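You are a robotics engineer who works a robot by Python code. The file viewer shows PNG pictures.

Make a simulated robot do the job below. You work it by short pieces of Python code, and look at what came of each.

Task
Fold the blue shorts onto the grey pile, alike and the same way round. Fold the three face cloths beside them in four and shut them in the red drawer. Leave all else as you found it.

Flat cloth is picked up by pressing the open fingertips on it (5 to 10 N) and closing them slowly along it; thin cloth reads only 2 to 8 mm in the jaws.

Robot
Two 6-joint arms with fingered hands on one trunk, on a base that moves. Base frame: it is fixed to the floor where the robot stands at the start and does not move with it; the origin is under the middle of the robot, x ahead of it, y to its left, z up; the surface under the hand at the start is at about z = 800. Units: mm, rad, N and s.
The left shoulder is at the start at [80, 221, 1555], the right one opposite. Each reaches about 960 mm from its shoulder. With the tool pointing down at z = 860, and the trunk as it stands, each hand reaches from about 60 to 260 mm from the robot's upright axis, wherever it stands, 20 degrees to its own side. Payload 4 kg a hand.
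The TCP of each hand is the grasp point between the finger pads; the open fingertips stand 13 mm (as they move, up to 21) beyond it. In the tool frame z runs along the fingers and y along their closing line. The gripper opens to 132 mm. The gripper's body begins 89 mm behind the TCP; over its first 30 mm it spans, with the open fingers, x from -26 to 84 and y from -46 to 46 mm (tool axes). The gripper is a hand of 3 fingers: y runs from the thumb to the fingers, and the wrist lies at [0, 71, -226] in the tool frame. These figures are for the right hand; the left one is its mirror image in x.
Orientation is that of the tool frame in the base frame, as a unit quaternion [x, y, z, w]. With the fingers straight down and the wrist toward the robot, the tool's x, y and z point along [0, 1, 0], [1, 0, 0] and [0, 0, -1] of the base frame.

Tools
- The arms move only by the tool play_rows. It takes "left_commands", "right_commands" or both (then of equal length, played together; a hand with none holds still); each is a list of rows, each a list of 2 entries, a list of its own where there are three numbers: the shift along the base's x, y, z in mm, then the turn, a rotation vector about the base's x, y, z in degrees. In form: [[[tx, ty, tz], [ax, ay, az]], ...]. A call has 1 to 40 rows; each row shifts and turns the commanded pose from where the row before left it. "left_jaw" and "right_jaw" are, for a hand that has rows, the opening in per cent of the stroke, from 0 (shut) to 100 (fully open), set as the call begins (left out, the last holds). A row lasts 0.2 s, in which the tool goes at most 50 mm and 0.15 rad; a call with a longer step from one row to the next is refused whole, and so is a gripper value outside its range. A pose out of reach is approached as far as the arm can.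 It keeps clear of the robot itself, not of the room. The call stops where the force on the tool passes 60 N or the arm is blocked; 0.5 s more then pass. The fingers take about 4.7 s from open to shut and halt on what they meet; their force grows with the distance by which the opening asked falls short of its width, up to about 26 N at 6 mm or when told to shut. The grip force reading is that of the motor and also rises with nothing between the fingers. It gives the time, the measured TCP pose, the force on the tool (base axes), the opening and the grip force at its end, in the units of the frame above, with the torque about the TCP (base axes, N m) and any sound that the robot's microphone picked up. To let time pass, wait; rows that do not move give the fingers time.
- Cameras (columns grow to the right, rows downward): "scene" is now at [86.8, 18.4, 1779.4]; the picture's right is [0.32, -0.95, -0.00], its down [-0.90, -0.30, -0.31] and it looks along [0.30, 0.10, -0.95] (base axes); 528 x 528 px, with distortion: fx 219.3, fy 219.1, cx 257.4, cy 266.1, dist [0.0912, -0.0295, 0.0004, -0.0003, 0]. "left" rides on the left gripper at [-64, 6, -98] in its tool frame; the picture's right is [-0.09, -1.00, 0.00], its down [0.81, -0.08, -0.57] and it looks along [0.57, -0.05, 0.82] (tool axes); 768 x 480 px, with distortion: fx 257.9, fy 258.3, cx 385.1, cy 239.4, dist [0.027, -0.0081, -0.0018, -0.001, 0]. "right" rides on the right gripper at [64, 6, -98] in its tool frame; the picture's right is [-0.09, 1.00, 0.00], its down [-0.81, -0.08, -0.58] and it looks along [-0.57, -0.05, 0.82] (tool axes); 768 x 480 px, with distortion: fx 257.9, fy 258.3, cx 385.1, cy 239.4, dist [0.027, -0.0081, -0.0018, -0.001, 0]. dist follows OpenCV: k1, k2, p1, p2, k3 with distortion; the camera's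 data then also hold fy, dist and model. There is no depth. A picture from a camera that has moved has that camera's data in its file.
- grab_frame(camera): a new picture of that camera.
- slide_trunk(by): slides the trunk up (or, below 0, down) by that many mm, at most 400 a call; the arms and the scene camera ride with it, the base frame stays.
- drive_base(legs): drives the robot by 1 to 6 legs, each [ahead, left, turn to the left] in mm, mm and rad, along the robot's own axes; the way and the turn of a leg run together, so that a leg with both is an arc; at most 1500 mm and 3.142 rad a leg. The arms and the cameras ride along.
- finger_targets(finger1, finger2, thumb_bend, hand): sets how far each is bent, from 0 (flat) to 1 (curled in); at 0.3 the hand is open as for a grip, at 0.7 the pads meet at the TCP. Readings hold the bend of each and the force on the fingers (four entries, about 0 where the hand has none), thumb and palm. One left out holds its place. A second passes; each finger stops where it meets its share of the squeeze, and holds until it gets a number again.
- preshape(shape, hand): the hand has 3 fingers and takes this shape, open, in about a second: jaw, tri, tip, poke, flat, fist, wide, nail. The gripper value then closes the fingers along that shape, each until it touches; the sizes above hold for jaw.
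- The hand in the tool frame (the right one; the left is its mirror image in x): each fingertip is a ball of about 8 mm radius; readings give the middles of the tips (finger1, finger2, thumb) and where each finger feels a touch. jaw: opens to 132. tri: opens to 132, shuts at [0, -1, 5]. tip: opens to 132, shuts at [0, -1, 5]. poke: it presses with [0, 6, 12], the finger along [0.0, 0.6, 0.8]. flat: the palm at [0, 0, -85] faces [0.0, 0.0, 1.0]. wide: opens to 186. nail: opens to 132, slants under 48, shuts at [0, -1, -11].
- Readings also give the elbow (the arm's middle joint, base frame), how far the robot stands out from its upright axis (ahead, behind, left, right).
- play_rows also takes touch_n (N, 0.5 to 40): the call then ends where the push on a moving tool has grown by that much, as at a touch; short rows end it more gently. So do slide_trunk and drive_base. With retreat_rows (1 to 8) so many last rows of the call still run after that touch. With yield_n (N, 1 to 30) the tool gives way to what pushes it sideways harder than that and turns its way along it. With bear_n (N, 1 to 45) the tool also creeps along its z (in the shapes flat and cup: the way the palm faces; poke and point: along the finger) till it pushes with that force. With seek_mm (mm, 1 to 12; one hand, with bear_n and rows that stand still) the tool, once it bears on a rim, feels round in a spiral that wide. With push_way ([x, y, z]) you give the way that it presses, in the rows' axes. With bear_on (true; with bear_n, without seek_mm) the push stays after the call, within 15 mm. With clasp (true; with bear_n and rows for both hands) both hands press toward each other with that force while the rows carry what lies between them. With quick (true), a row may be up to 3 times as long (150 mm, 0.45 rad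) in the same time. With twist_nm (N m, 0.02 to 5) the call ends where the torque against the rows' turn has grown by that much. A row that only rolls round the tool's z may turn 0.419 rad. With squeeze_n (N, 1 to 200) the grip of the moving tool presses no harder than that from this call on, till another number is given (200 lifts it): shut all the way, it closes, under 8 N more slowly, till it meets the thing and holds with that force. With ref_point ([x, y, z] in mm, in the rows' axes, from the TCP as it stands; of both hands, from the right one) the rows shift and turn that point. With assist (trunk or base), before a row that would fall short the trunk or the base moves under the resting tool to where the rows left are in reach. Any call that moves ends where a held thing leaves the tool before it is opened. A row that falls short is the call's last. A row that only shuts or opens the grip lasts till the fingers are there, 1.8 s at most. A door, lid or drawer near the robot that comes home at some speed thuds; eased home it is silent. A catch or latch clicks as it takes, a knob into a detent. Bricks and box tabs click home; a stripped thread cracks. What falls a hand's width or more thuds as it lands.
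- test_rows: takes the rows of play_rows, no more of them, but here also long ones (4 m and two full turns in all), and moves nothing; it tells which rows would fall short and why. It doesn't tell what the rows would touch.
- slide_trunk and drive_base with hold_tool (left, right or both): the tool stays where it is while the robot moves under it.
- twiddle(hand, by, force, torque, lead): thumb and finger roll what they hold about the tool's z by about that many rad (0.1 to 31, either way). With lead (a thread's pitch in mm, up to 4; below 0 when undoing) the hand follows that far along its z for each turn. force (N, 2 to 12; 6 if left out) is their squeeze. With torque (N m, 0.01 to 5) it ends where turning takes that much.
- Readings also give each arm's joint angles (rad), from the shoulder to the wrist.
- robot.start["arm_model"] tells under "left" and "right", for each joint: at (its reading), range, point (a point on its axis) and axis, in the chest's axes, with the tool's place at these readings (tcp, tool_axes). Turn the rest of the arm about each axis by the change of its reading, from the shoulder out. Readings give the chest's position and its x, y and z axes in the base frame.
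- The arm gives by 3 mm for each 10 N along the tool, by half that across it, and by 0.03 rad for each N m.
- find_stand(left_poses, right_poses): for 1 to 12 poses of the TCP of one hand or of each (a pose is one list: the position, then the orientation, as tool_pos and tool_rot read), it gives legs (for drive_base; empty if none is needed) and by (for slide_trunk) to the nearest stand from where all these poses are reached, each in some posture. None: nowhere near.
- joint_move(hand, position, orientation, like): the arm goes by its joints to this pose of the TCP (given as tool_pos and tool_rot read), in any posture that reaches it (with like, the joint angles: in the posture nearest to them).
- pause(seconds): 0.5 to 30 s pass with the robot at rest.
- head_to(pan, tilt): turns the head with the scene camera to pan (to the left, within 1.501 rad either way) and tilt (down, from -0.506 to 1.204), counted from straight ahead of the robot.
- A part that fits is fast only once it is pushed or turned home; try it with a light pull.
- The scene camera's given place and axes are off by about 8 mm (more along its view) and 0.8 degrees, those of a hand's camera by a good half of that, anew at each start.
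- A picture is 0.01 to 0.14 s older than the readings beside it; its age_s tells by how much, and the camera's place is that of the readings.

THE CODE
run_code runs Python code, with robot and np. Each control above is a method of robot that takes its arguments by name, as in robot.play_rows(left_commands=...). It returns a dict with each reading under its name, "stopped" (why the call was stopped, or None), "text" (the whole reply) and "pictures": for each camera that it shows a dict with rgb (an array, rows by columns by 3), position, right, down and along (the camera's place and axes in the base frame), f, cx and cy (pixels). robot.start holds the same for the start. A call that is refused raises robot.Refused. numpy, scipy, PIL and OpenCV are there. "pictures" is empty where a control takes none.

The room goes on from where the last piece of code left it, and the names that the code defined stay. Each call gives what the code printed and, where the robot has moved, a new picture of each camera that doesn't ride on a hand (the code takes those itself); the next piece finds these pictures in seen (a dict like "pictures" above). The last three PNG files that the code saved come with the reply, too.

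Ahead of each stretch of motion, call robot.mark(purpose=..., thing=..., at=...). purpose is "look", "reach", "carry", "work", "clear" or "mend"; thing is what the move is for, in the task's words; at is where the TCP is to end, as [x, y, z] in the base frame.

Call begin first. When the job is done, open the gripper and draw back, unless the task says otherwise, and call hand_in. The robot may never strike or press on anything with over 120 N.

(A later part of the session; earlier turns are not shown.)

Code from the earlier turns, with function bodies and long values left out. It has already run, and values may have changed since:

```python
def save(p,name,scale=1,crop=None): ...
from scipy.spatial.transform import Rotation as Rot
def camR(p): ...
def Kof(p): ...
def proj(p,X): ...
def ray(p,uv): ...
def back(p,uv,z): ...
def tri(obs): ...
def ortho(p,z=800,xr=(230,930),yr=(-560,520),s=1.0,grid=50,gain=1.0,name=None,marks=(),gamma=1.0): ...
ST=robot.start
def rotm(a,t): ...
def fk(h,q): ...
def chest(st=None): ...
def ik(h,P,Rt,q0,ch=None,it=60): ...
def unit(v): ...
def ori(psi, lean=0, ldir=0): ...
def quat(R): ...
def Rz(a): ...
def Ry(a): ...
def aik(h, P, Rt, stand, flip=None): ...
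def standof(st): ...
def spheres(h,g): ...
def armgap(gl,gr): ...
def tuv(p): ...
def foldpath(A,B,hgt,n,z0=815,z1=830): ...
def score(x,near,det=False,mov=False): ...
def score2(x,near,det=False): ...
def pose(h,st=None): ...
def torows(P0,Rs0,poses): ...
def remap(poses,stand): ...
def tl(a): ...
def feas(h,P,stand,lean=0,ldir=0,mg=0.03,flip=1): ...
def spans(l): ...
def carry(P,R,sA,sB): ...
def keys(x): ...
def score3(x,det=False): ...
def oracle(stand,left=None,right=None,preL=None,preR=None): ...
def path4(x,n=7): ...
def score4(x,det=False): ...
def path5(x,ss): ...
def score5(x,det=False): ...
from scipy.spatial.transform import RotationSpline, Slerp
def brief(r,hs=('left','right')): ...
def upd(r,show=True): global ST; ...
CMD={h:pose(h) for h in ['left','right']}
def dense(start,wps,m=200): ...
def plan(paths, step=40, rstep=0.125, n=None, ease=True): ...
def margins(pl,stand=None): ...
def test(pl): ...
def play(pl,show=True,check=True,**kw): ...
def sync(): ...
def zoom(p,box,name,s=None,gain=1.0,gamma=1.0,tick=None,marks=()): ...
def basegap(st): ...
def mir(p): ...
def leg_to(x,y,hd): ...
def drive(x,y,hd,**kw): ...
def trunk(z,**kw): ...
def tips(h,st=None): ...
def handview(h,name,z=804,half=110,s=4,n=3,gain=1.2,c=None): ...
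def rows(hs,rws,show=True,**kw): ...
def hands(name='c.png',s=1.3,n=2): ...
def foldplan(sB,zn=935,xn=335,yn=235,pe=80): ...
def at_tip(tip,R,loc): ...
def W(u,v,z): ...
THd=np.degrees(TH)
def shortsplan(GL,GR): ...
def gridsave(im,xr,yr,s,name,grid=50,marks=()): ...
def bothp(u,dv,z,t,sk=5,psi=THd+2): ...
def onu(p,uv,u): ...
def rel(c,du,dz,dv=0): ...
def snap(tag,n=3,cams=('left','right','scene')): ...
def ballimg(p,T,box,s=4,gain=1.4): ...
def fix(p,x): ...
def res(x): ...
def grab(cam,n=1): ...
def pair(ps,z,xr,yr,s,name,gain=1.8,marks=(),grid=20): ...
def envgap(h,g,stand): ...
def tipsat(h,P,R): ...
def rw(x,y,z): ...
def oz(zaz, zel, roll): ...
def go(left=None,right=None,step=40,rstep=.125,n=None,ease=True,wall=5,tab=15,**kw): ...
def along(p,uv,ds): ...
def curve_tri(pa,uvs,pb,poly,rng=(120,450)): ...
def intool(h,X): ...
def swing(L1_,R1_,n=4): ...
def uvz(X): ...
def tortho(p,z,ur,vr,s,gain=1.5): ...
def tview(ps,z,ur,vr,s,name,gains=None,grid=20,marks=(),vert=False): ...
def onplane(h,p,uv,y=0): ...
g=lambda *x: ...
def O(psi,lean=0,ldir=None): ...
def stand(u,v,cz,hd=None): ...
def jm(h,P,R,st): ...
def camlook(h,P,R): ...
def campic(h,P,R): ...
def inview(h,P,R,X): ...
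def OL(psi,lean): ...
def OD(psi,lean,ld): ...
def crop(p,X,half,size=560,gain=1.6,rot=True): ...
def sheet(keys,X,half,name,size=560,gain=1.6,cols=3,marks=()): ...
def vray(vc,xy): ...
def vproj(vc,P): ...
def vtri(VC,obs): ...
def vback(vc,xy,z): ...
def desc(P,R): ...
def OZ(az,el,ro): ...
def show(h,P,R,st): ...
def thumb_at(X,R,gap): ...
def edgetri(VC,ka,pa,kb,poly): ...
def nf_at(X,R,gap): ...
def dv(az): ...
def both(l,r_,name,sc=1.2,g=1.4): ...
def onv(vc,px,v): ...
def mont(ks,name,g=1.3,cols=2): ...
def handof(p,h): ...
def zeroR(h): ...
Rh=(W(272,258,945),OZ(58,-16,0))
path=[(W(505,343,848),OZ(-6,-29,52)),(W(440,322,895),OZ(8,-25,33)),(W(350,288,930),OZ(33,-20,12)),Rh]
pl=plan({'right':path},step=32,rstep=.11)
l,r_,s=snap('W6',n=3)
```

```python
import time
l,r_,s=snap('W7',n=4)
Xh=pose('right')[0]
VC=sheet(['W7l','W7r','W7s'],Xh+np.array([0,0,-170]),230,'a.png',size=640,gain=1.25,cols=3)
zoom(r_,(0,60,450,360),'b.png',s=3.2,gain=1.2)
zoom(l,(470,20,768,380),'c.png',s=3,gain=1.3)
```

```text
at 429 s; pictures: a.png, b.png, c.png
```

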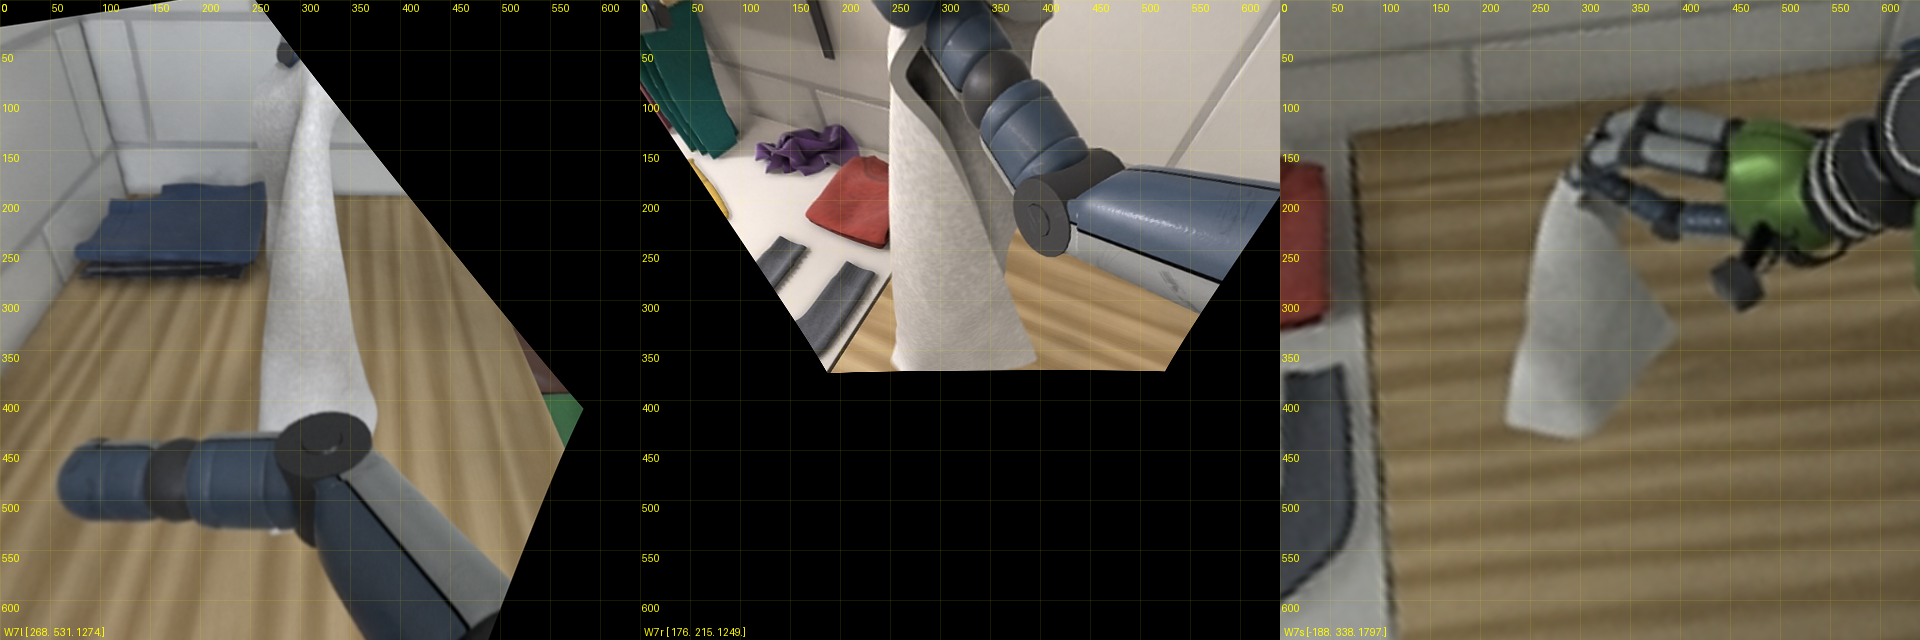

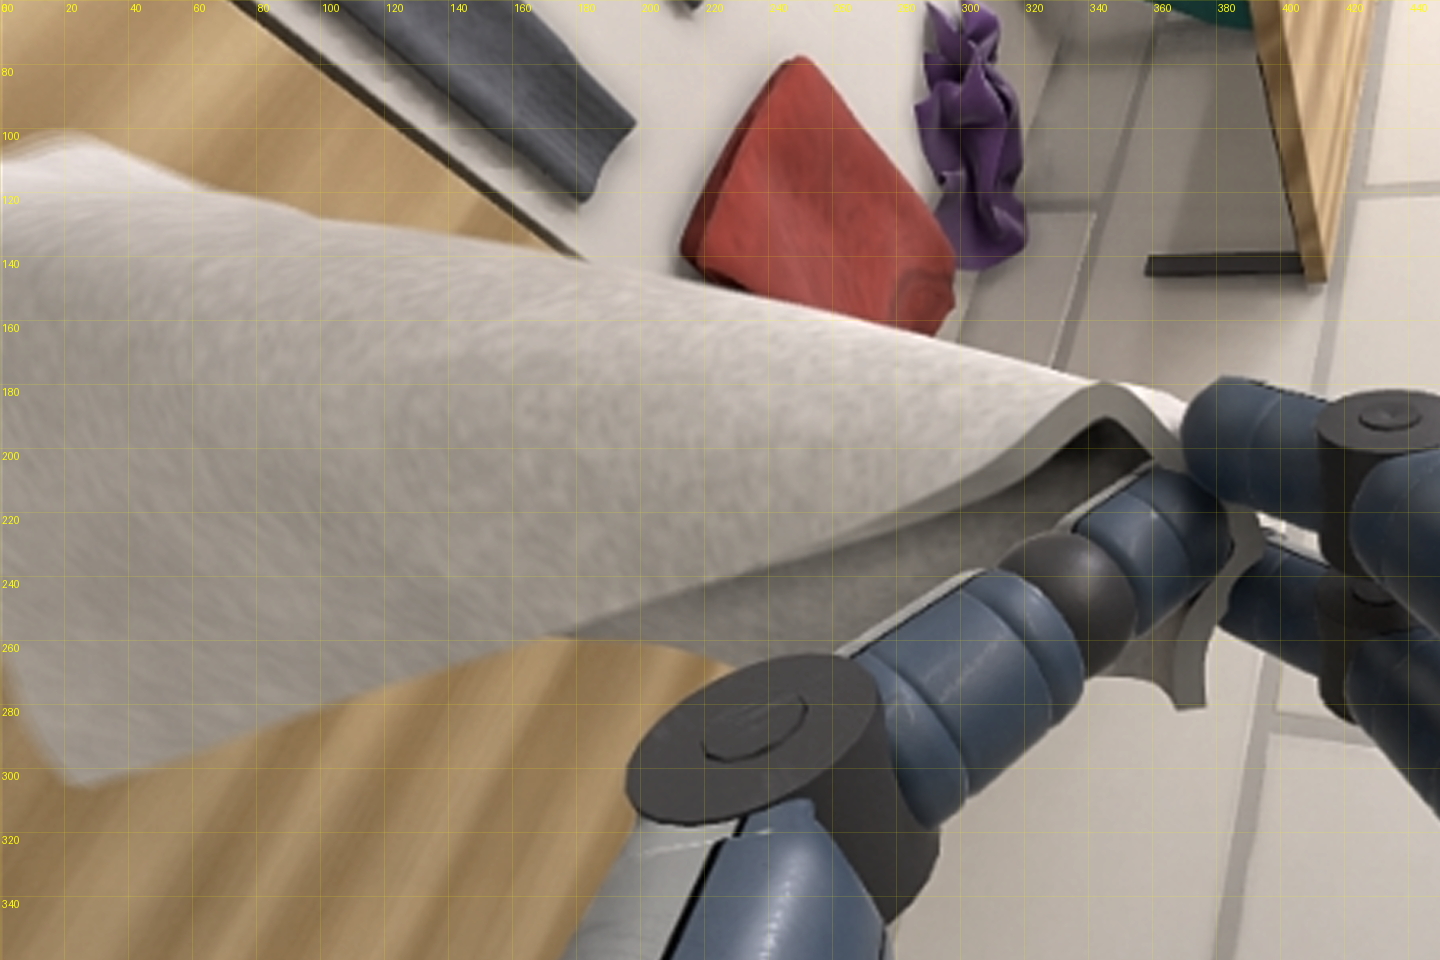

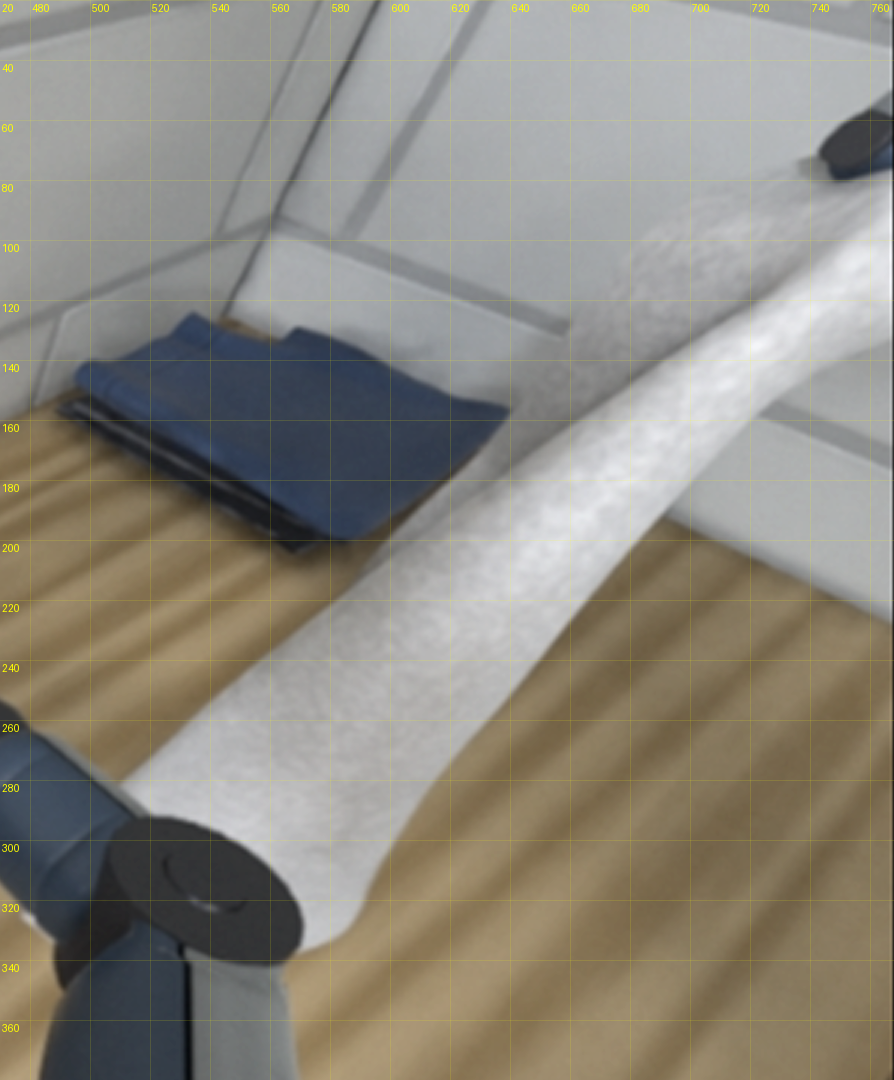

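```python
VC=sheet(['W7r','W7s'],Xh+np.array([-10,0,-140]),170,'a.png',size=900,gain=1.3,cols=2)
```

```text
at 429 s; pictures: a.png
```

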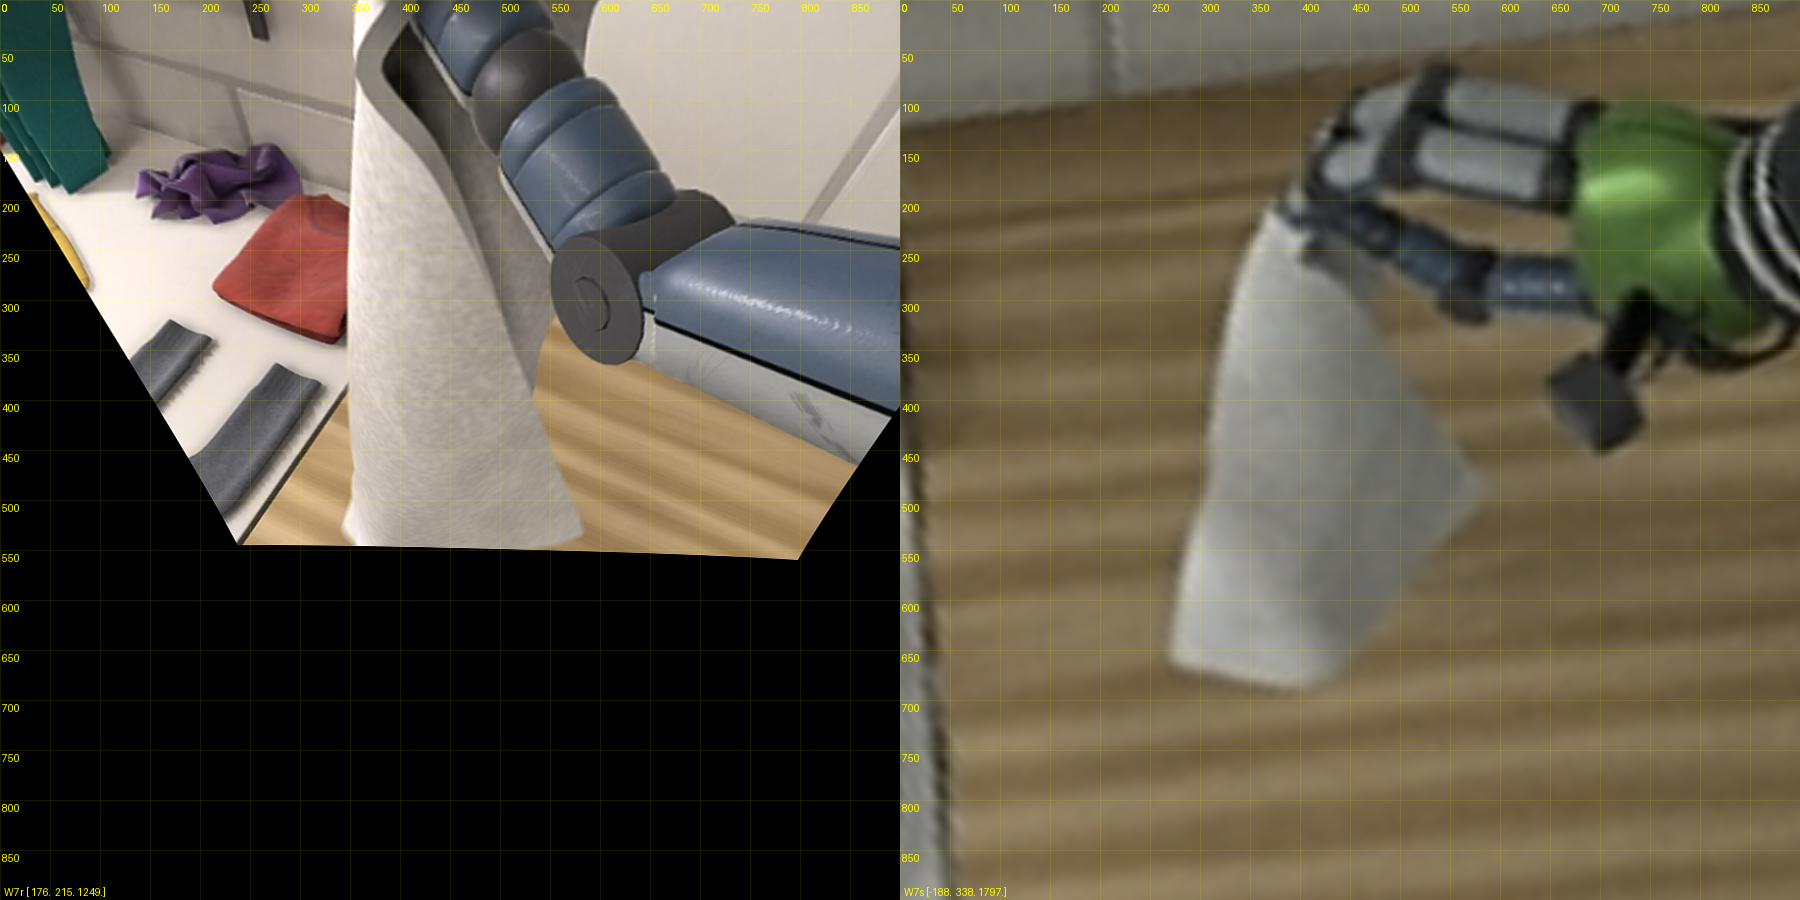

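```python
C1=vtri(VC,{'W7r':(583,535),'W7s':(590,487)})
print(vproj(VC['W7s'],Xh), np.linalg.norm(C1-Xh))
d_=vray(VC['W7r'],(583,535))
for t_ in range(240,330,15): 
    Q=VC['W7r']['pos']+t_*d_; print(t_,uvz(Q),round(np.linalg.norm(Q-Xh)),np.round(vproj(VC['W7s'],Q)))
e_=edgetri(VC,'W7r',[(440,170),(480,260),(520,370),(550,450)],'W7s',[(395,235),(410,260),(470,330),(520,400),(590,487)])
```

```text
[292. 191. 981.] [array([1., 1.]), array([-1., -1.])]
[441.16966155 196.24691556] 243.33363018013188
240 [ 271.  196. 1029.] 195 [594. 468.]
255 [ 277.  194. 1016.] 208 [592. 474.]
270 [ 283.  193. 1002.] 222 [590. 479.]
285 [289. 192. 988.] 236 [588. 483.]
300 [295. 191. 974.] 250 [586. 488.]
315 [301. 190. 961.] 264 [585. 493.]
(440, 170) 0.05 [ 279.  267. 1173.]
(480, 260) 0.29 [ 283.  257. 1148.]
(520, 370) 0.22 [ 283.  240. 1108.]
(550, 450) 0.15 [ 287.  222. 1059.]
at 429 s; pictures: none, as the robot has not moved
```

```python
stn=standof(ST);print(uvz(np.r_[stn[:2],0]))
res=[]
for u in (310,350):
  for v in (210,250,290):
    for (lean,ld) in [(0,0),(15,-80),(30,-80),(45,-80),(15,-40),(30,-50),(45,-60),(15,0)]:
      for psi in (-80,):
        R=OD(psi,lean,ld);P=W(u,v,1200)
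        ar=aik('right',P,R,stn,1)[0]
        for azl in (-22,):
            Rl=OZ(azl,-15,-85);Pl=W(u-50,v+32,992)
            al=aik('left',Pl,Rl,stn,1)[0];al2=aik('left',Pl-90*Rl[:,2],Rl,stn,1)[0]
            print(u,v,lean,ld,desc(P,R)[-24:],'R',round(ar[0],2),np.round(ar[1][4:],2),'L',round(al[0],2),np.round(al[1][4:],2),round(al2[0],2),'gap',int(armgap(al[2],ar[2])),int(armgap(al2[2],ar[2])))
```

```text
[-271.  322.    0.]
310 210 0 0  1200.] az0 el-90 roll80 R -0.08 [ 0.82 -2.08  1.93] L 1.06 [ 1.56 -0.58 -0.05] 0.82 gap 126 165
310 210 15 -80 1200.] az-80 el-75 roll0 R -0.13 [ 0.52 -2.13  1.89] L 1.06 [ 1.56 -0.58 -0.05] 0.82 gap 125 148
310 210 30 -80 1200.] az-80 el-60 roll0 R -0.15 [ 0.21 -2.15  1.83] L 1.06 [ 1.56 -0.58 -0.05] 0.82 gap 124 134
310 210 45 -80 200.] az-80 el-45 roll-0 R -0.13 [-0.1  -2.14  1.76] L 1.06 [ 1.56 -0.58 -0.05] 0.82 gap 117 124
310 210 15 -40 200.] az-40 el-75 roll40 R -0.03 [ 0.57 -2.04  1.82] L 1.06 [ 1.56 -0.58 -0.05] 0.82 gap 125 155
310 210 30 -50 200.] az-50 el-60 roll30 R 0.01 [ 0.24 -1.99  1.73] L 1.06 [ 1.56 -0.58 -0.05] 0.82 gap 120 143
310 210 45 -60 200.] az-60 el-45 roll20 R 0.04 [-0.1  -1.97  1.68] L 1.06 [ 1.56 -0.58 -0.05] 0.82 gap 112 126
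310 210 15 0 1200.] az-0 el-75 roll80 R 0.05 [ 0.74 -1.95  1.78] L 1.06 [ 1.56 -0.58 -0.05] 0.82 gap 125 169
310 250 0 0  1200.] az0 el-90 roll80 R -0.02 [ 0.8  -2.03  1.97] L 1.01 [ 1.53 -0.69 -0.06] 0.77 gap 126 171
310 250 15 -80 1200.] az-80 el-75 roll0 R -0.08 [ 0.51 -2.09  1.94] L 1.01 [ 1.53 -0.69 -0.06] 0.77 gap 125 166
310 250 30 -80 1200.] az-80 el-60 roll0 R -0.11 [ 0.2  -2.12  1.89] L 1.01 [ 1.53 -0.69 -0.06] 0.77 gap 124 151
310 250 45 -80 200.] az-80 el-45 roll-0 R -0.1 [-0.1  -2.11  1.83] L 1.01 [ 1.53 -0.69 -0.06] 0.77 gap 117 137
310 250 15 -40 200.] az-40 el-75 roll40 R 0.02 [ 0.54 -1.99  1.87] L 1.01 [ 1.53 -0.69 -0.06] 0.77 gap 125 170
310 250 30 -50 200.] az-50 el-60 roll30 R 0.05 [ 0.21 -1.96  1.79] L 1.01 [ 1.53 -0.69 -0.06] 0.77 gap 120 156
310 250 45 -60 200.] az-60 el-45 roll20 R 0.06 [-0.12 -1.95  1.75] L 1.01 [ 1.53 -0.69 -0.06] 0.77 gap 112 138
310 250 15 0 1200.] az-0 el-75 roll80 R 0.1 [ 0.7  -1.91  1.83] L 1.01 [ 1.53 -0.69 -0.06] 0.77 gap 125 170
310 290 0 0  1200.] az0 el-90 roll80 R 0.03 [ 0.77 -1.98  2.01] L 0.98 [ 1.5  -0.81 -0.07] 0.74 gap 126 171
310 290 15 -80 1200.] az-80 el-75 roll0 R -0.04 [ 0.49 -2.04  1.99] L 0.98 [ 1.5  -0.81 -0.07] 0.74 gap 125 170
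310 290 30 -80 1200.] az-80 el-60 roll0 R -0.07 [ 0.19 -2.08  1.95] L 0.98 [ 1.5  -0.81 -0.07] 0.74 gap 124 169
310 290 45 -80 200.] az-80 el-45 roll-0 R -0.07 [-0.09 -2.08  1.9 ] L 0.98 [ 1.5  -0.81 -0.07] 0.74 gap 117 153
310 290 15 -40 200.] az-40 el-75 roll40 R 0.06 [ 0.51 -1.95  1.92] L 0.98 [ 1.5  -0.81 -0.07] 0.74 gap 125 170
310 290 30 -50 200.] az-50 el-60 roll30 R 0.08 [ 0.19 -1.93  1.85] L 0.98 [ 1.5  -0.81 -0.07] 0.74 gap 120 167
310 290 45 -60 200.] az-60 el-45 roll20 R 0.08 [-0.13 -1.93  1.82] L 0.98 [ 1.5  -0.81 -0.07] 0.74 gap 112 152
310 290 15 0 1200.] az-0 el-75 roll80 R 0.15 [ 0.66 -1.86  1.88] L 0.98 [ 1.5  -0.81 -0.07] 0.74 gap 125 170
350 210 0 0  1200.] az0 el-90 roll80 R -0.03 [ 0.8  -2.04  1.87] L 0.97 [ 1.55 -0.63 -0.07] 0.9 gap 126 171
350 210 15 -80 1200.] az-80 el-75 roll0 R -0.07 [ 0.5  -2.08  1.84] L 0.97 [ 1.55 -0.63 -0.07] 0.9 gap 125 165
350 210 30 -80 1200.] az-80 el-60 roll0 R -0.08 [ 0.2  -2.09  1.79] L 0.97 [ 1.55 -0.63 -0.07] 0.9 gap 124 152
350 210 45 -80 200.] az-80 el-45 roll-0 R -0.06 [-0.1  -2.07  1.74] L 0.97 [ 1.55 -0.63 -0.07] 0.9 gap 117 140
350 210 15 -40 200.] az-40 el-75 roll40 R 0.02 [ 0.55 -1.99  1.77] L 0.97 [ 1.55 -0.63 -0.07] 0.9 gap 125 169
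350 210 30 -50 200.] az-50 el-60 roll30 R 0.06 [ 0.24 -1.94  1.7 ] L 0.97 [ 1.55 -0.63 -0.07] 0.9 gap 120 154
350 210 45 -60 200.] az-60 el-45 roll20 R 0.09 [-0.09 -1.91  1.66] L 0.97 [ 1.55 -0.63 -0.07] 0.9 gap 112 138
350 210 15 0 1200.] az-0 el-75 roll80 R 0.09 [ 0.72 -1.92  1.74] L 0.97 [ 1.55 -0.63 -0.07] 0.9 gap 125 170
350 250 0 0  1200.] az0 el-90 roll80 R 0.02 [ 0.78 -1.99  1.91] L 1.05 [ 1.52 -0.73 -0.06] 0.86 gap 126 171
350 250 15 -80 1200.] az-80 el-75 roll0 R -0.03 [ 0.49 -2.03  1.89] L 1.05 [ 1.52 -0.73 -0.06] 0.86 gap 125 170
350 250 30 -80 1200.] az-80 el-60 roll0 R -0.04 [ 0.19 -2.05  1.85] L 1.05 [ 1.52 -0.73 -0.06] 0.86 gap 124 168
350 250 45 -80 200.] az-80 el-45 roll-0 R -0.03 [-0.09 -2.04  1.81] L 1.05 [ 1.52 -0.73 -0.06] 0.86 gap 117 153
350 250 15 -40 200.] az-40 el-75 roll40 R 0.06 [ 0.53 -1.95  1.82] L 1.05 [ 1.52 -0.73 -0.06] 0.86 gap 125 170
350 250 30 -50 200.] az-50 el-60 roll30 R 0.1 [ 0.22 -1.91  1.75] L 1.05 [ 1.52 -0.73 -0.06] 0.86 gap 120 167
350 250 45 -60 200.] az-60 el-45 roll20 R 0.11 [-0.11 -1.89  1.73] L 1.05 [ 1.52 -0.73 -0.06] 0.86 gap 112 150
350 250 15 0 1200.] az-0 el-75 roll80 R 0.14 [ 0.69 -1.87  1.78] L 1.05 [ 1.52 -0.73 -0.06] 0.86 gap 125 170
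350 290 0 0  1200.] az0 el-90 roll80 R 0.07 [ 0.76 -1.93  1.94] L 1.08 [ 1.49 -0.84 -0.07] 0.84 gap 126 171
350 290 15 -80 1200.] az-80 el-75 roll0 R 0.02 [ 0.47 -1.99  1.93] L 1.08 [ 1.49 -0.84 -0.07] 0.84 gap 125 170
350 290 30 -80 1200.] az-80 el-60 roll0 R -0.0 [ 0.19 -2.01  1.9 ] L 1.08 [ 1.49 -0.84 -0.07] 0.84 gap 124 169
350 290 45 -80 200.] az-80 el-45 roll-0 R 0.01 [-0.09 -2.    1.87] L 1.08 [ 1.49 -0.84 -0.07] 0.84 gap 117 164
350 290 15 -40 200.] az-40 el-75 roll40 R 0.11 [ 0.5  -1.9   1.87] L 1.08 [ 1.49 -0.84 -0.07] 0.84 gap 125 170
350 290 30 -50 200.] az-50 el-60 roll30 R 0.13 [ 0.19 -1.87  1.81] L 1.08 [ 1.49 -0.84 -0.07] 0.84 gap 120 167
350 290 45 -60 200.] az-60 el-45 roll20 R 0.14 [-0.12 -1.87  1.79] L 1.08 [ 1.49 -0.84 -0.07] 0.84 gap 112 159
350 290 15 0 1200.] az-0 el-75 roll80 R 0.19 [ 0.66 -1.82  1.82] L 1.08 [ 1.49 -0.84 -0.07] 0.84 gap 125 170
at 429 s; pictures: none, as the robot has not moved
```

```python
Rt_=(W(350,288,1198),OD(-62,45,-38)); Lt_=(W(165,322,1022),OZ(-10,-14,-86))
show('right',*Rt_,stn); show('left',*Lt_,stn)
sr=Slerp([0,1],Rot.from_matrix([CMD['right'][1],Rt_[1]])); sl=Slerp([0,1],Rot.from_matrix([CMD['left'][1],Lt_[1]]))
Rp=[(CMD['right'][0]+(Rt_[0]-CMD['right'][0])*f,sr(f).as_matrix()) for f in (.33,.66,1)]
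Lp=[(W(275,468,1118),sl(.33).as_matrix()),(W(208,408,1062),sl(.66).as_matrix()),Lt_]
pl=plan({'left':Lp,'right':Rp},step=30,rstep=.10)
m=margins(pl);print(m); t=test(pl);print(t)
if min(m['left']['jm'],m['right']['jm'])>.1 and m['gap']>40 and 'every row is in reach' in t:
    robot.mark(purpose='reach',thing='white face cloth (second corner)',at=W(295,305,990).tolist())
    r=play(pl)
    time.sleep(2)
    l,r_,s=snap('W8',n=3)
    both(l,r_,'a.png',g=1.2)
    VC=sheet(['W8l','W8r','W8s'],pose('right')[0]+np.array([-30,0,-190]),200,'b.png',size=640,gain=1.25,cols=3)
```

```text
right [ 350.  288. 1198.] az-38 el-45 roll24 jm 0.14 [-0.49  0.43  0.    1.73 -0.01 -1.86  1.46] [380. 320. 106.]
left [ 165.  322. 1022.] az-10 el-14 roll-86 jm 0.71 [-0.63 -0.44  0.    1.72  1.75 -0.26 -0.14] [204. 507.  95.]
{'left': {'jm': 0.32, 'tab': 204, 'wall': 343, 'dq': 0.12}, 'right': {'jm': 0.14, 'tab': 348, 'wall': 319, 'dq': 0.12}, 'gap': 123, 'n': 22}
every row is in reach
t 433.8 stopped: None | stand [26.0, 347.1, -0.094, 1569.8]
  left [460.2, 305.1, 1023.6] F [-2.6, -1.8, 5.4] gap 34.2 grip 0.1 ff [0.1, 0.0, 0.0, 0.0, 0.0, 0.1] q [-0.635, -0.443, 0.0, 1.735, 1.73, -0.25, -0.115]
  right [640.8, 253.3, 1198.3] F [0.4, 0.0, -1.2] gap 0.0 grip 18.1 ff [0.0, 0.0, 0.0, 0.0, 0.1, 0.0] q [-0.496, 0.424, 0.0, 1.744, -0.014, -1.874, 1.459]
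  > left joints allow a turn about the tool's z of: [0.0, 0.0]
  > right joints allow a turn about the tool's z of: [1.571, -0.175]
at 436 s; pictures: scene, a.png, b.png
```

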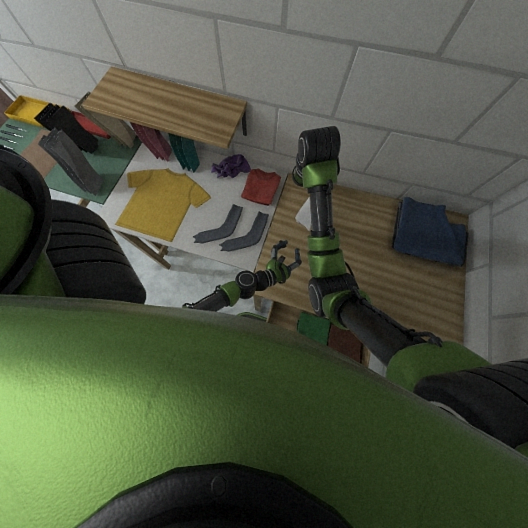

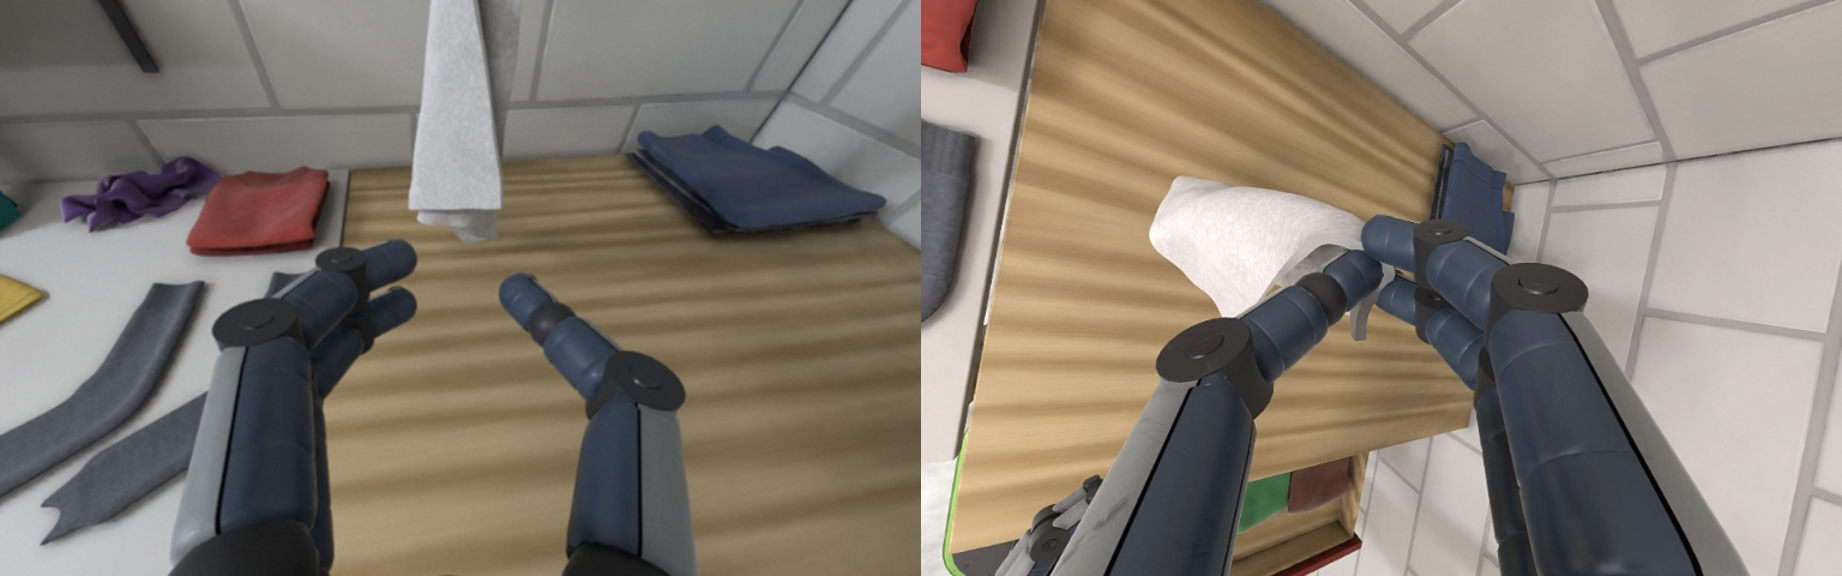

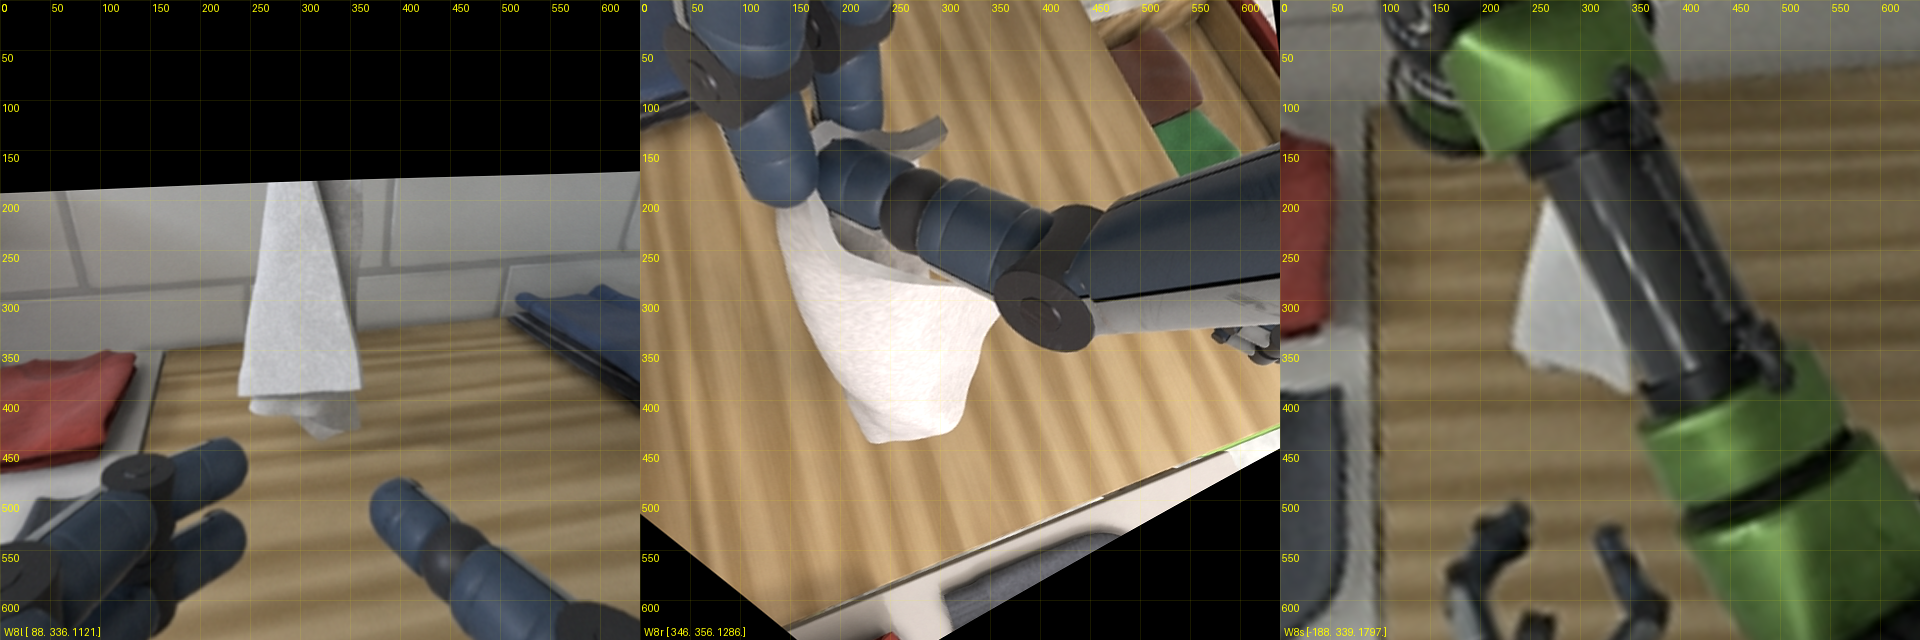

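```python
l,r_,s=snap('W9',n=4)
VC=sheet(['W9l','W9r'],W(305,295,1000),105,'b.png',size=900,gain=1.15,cols=2)
```

```text
at 436 s; pictures: b.png
```

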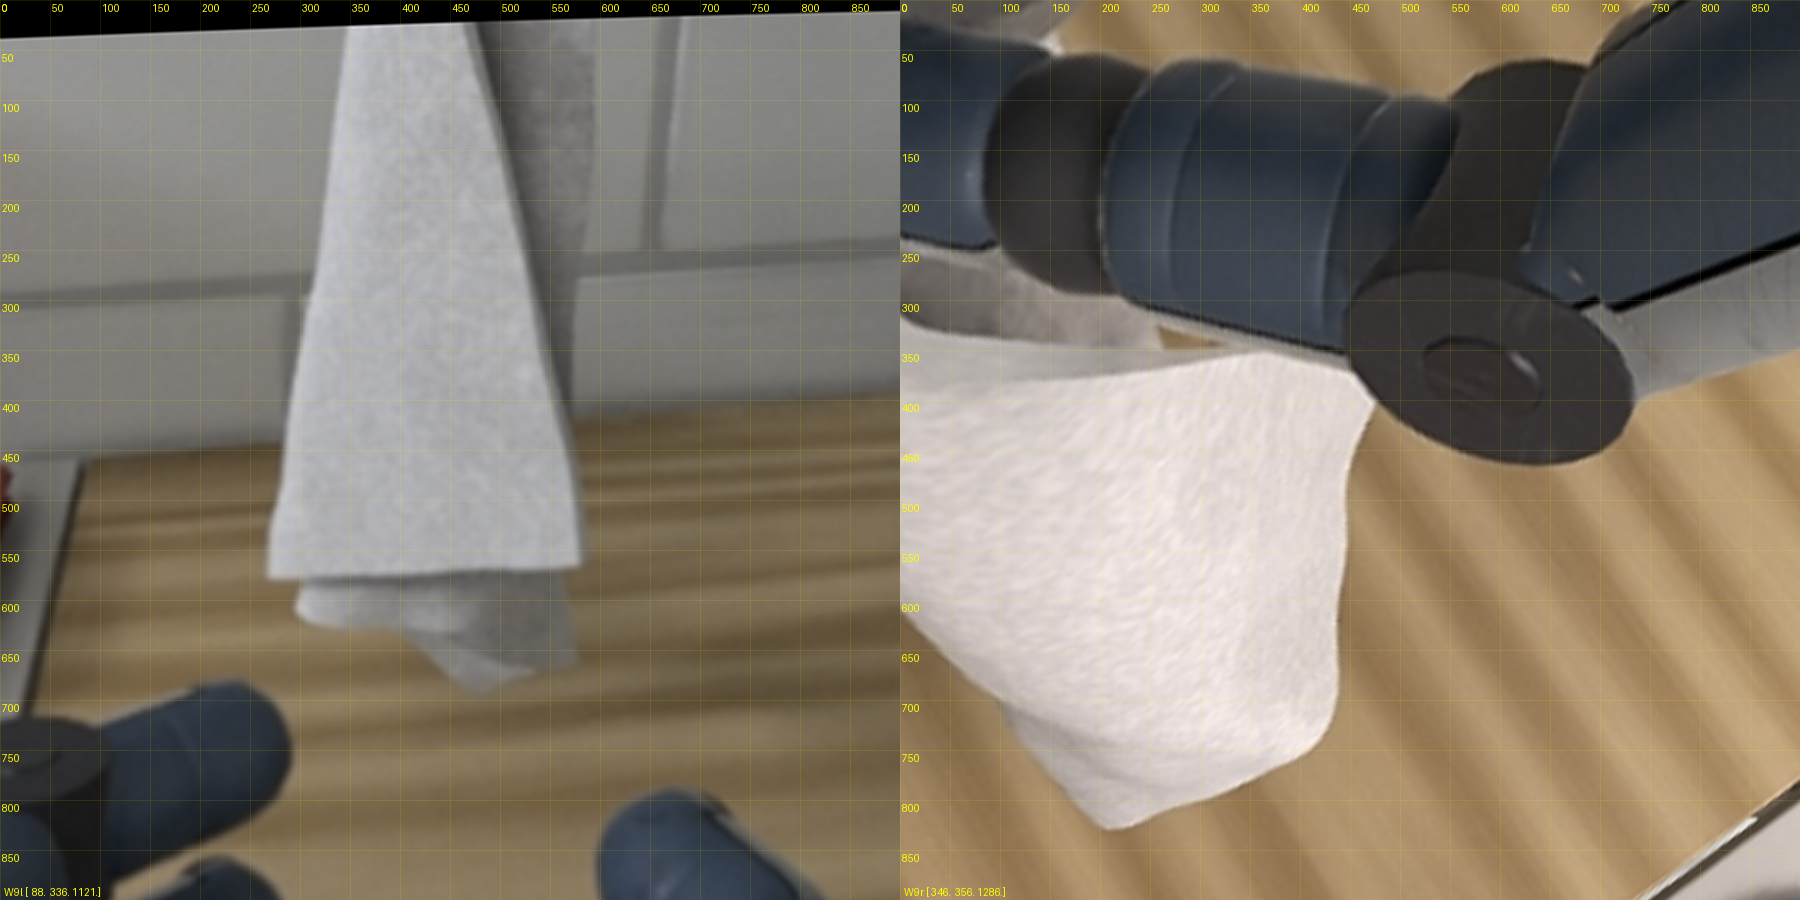

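```python
print('edge1')
E1=edgetri(VC,'W9l',[(475,50),(497,150),(520,250),(545,350),(570,450),(580,520),(583,565)],'W9r',[(-100,330),(0,355),(100,360),(200,358),(300,352),(370,352),(440,370),(490,385)])
print('hem')
E3=edgetri(VC,'W9l',[(560,567),(520,568),(470,570),(420,572),(370,576),(320,577),(272,577)],'W9r',[(490,385),(472,405),(450,450),(445,520),(438,620),(438,690),(420,742),(330,785),(210,828)])
for q in E1: print(round(np.linalg.norm(q-pose('right')[0])))
```

```text
edge1
(475, 50) 0.12 [ 329.  285. 1085.]
(497, 150) 0.07 [ 322.  281. 1065.]
(520, 250) 0.03 [ 316.  277. 1044.]
(545, 350) 0.2 [ 310.  272. 1021.]
(570, 450) 0.07 [305. 266. 997.]
(580, 520) 0.22 [300. 264. 980.]
(583, 565) 0.23 [295. 264. 970.]
hem
(560, 567) 8.56 [283. 274. 979.]
(520, 568) 0.0 [285. 282. 979.]
(470, 570) 0.25 [302. 290. 967.]
(420, 572) 0.18 [311. 302. 962.]
(370, 576) 0.12 [320. 313. 956.]
(320, 577) 0.2 [329. 326. 951.]
(272, 577) 0.14 [340. 339. 945.]
116
137
159
182
208
225
236
at 436 s; pictures: none, as the robot has not moved
```

```python
def xaz(R):
    x=R[:,0]; return round(np.degrees(np.arctan2(x[1],x[0]))-THd),round(np.degrees(np.arcsin(x[2])))
print(xaz(CMD['right'][1]))
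for (u,v,z) in [(350,288,1185),(370,280,1180),(390,280,1180)]:
  for psi in (-112,):
    for (lean,ld) in [(0,0),(15,-20),(25,-30),(25,-50),(35,-50),(35,-70),(45,-75)]:
        R=OD(psi,lean,ld);P=W(u,v,z)
        ar=aik('right',P,R,stn,1)[0]
        print(u,v,z,lean,ld,desc(P,R)[-22:],xaz(R),'R',round(ar[0],2),np.round(ar[1],2))
```

```text
(35, 17)
350 288 1185 0 0 85.] az0 el-90 roll112 (-22, 0) R 0.35 [-0.23  0.52  0.    1.6   0.56 -1.65  2.37]
350 288 1185 15 -20 5.] az-20 el-75 roll92 (-22, 15) R 0.48 [-0.3   0.4   0.    1.78  0.39 -1.52  2.27]
350 288 1185 25 -30 5.] az-30 el-65 roll82 (-21, 25) R 0.55 [-0.37  0.35  0.    1.83  0.21 -1.45  2.22]
350 288 1185 25 -50 5.] az-50 el-65 roll62 (-20, 22) R 0.44 [-0.41  0.43  0.    1.73  0.11 -1.56  2.26]
350 288 1185 35 -50 5.] az-50 el-55 roll62 (-17, 30) R 0.51 [-0.48  0.39  0.    1.75 -0.07 -1.5   2.23]
350 288 1185 35 -70 5.] az-70 el-55 roll42 (-16, 23) R 0.35 [-0.49  0.51  0.    1.58 -0.11 -1.66  2.27]
350 288 1185 45 -75 5.] az-75 el-45 roll37 (-13, 25) R 0.34 [-0.55  0.55  0.    1.46 -0.29 -1.67  2.27]
370 280 1180 0 0 80.] az0 el-90 roll112 (-22, 0) R 0.38 [-0.21  0.56  0.    1.52  0.56 -1.63  2.33]
370 280 1180 15 -20 0.] az-20 el-75 roll92 (-22, 15) R 0.51 [-0.27  0.43  0.    1.7   0.41 -1.5   2.23]
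370 280 1180 25 -30 0.] az-30 el-65 roll82 (-21, 25) R 0.58 [-0.34  0.38  0.    1.76  0.23 -1.42  2.19]
370 280 1180 25 -50 0.] az-50 el-65 roll62 (-20, 22) R 0.48 [-0.38  0.46  0.    1.67  0.13 -1.53  2.23]
370 280 1180 35 -50 0.] az-50 el-55 roll62 (-17, 30) R 0.54 [-0.45  0.42  0.    1.69 -0.05 -1.46  2.2 ]
370 280 1180 35 -70 0.] az-70 el-55 roll42 (-16, 23) R 0.39 [-0.46  0.54  0.    1.51 -0.1  -1.62  2.25]
370 280 1180 45 -75 0.] az-75 el-45 roll37 (-13, 25) R 0.38 [-0.52  0.58  0.    1.39 -0.28 -1.63  2.25]
390 280 1180 0 0 80.] az0 el-90 roll112 (-22, 0) R 0.41 [-0.2   0.61  0.    1.43  0.57 -1.6   2.3 ]
390 280 1180 15 -20 0.] az-20 el-75 roll92 (-22, 15) R 0.53 [-0.26  0.48  0.    1.63  0.42 -1.47  2.21]
390 280 1180 25 -30 0.] az-30 el-65 roll82 (-21, 25) R 0.61 [-0.33  0.42  0.    1.69  0.24 -1.4   2.17]
390 280 1180 25 -50 0.] az-50 el-65 roll62 (-20, 22) R 0.5 [-0.36  0.5   0.    1.59  0.14 -1.5   2.22]
390 280 1180 35 -50 0.] az-50 el-55 roll62 (-17, 30) R 0.57 [-0.43  0.46  0.    1.62 -0.04 -1.43  2.19]
390 280 1180 35 -70 0.] az-70 el-55 roll42 (-16, 23) R 0.43 [-0.45  0.59  0.    1.43 -0.09 -1.58  2.24]
390 280 1180 45 -75 0.] az-75 el-45 roll37 (-13, 25) R 0.42 [-0.51  0.63  0.    1.31 -0.27 -1.59  2.25]
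at 436 s; pictures: none, as the robot has not moved
```

```python
Rt_=(W(365,282,1196),OD(-110,35,-68)); Lt_=(W(248,314,1012),OZ(-8,-17,-86))
show('right',*Rt_,stn); show('left',*Lt_,stn)
r=go(left=[Lt_],right=[Rt_],step=14,rstep=.085,left_jaw=24)
time.sleep(2.5)
l,r_,s=snap('W10',n=1)
l,r_,s=snap('W10',n=4)
both(l,r_,'a.png',g=1.2)
VC=sheet(['W10l','W10r'],W(325,305,995),90,'b.png',size=900,gain=1.15,cols=2)
```

```text
right [ 365.  282. 1196.] az-68 el-55 roll42 jm 0.34 [-0.47  0.54  0.    1.56 -0.08 -1.66  2.22] [404. 277. 118.]
left [ 248.  314. 1012.] az-8 el-17 roll-86 jm 0.91 [-0.49 -0.24  0.    1.58  1.41 -0.36  0.21] [201. 424.  89.]
{'left': {'jm': 0.73, 'tab': 200, 'wall': 423, 'dq': 0.04}, 'right': {'jm': 0.15, 'tab': 380, 'wall': 276, 'dq': 0.07}, 'gap': 123, 'n': 12}
t 438.8 stopped: None | stand [26.5, 346.8, -0.094, 1569.8]
  left [541.8, 289.0, 1013.8] F [-3.3, -2.0, 5.5] gap 33.0 grip 0.1 ff [0.0, 0.0, 0.0, 0.0, 0.1, 0.0] q [-0.501, -0.25, 0.0, 1.597, 1.398, -0.354, 0.222]
  right [655.6, 245.8, 1195.8] F [0.3, -0.2, -2.1] gap 0.0 grip 17.8 ff [0.1, 0.1, 0.1, 0.0, 0.0, 0.0] q [-0.469, 0.541, 0.0, 1.573, -0.087, -1.67, 2.218]
  > left joints allow a turn about the tool's z of: [5.061, 0.0]
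  > right joints allow a turn about the tool's z of: [0.698, -0.524]
at 439 s; pictures: scene, a.png, b.png
```

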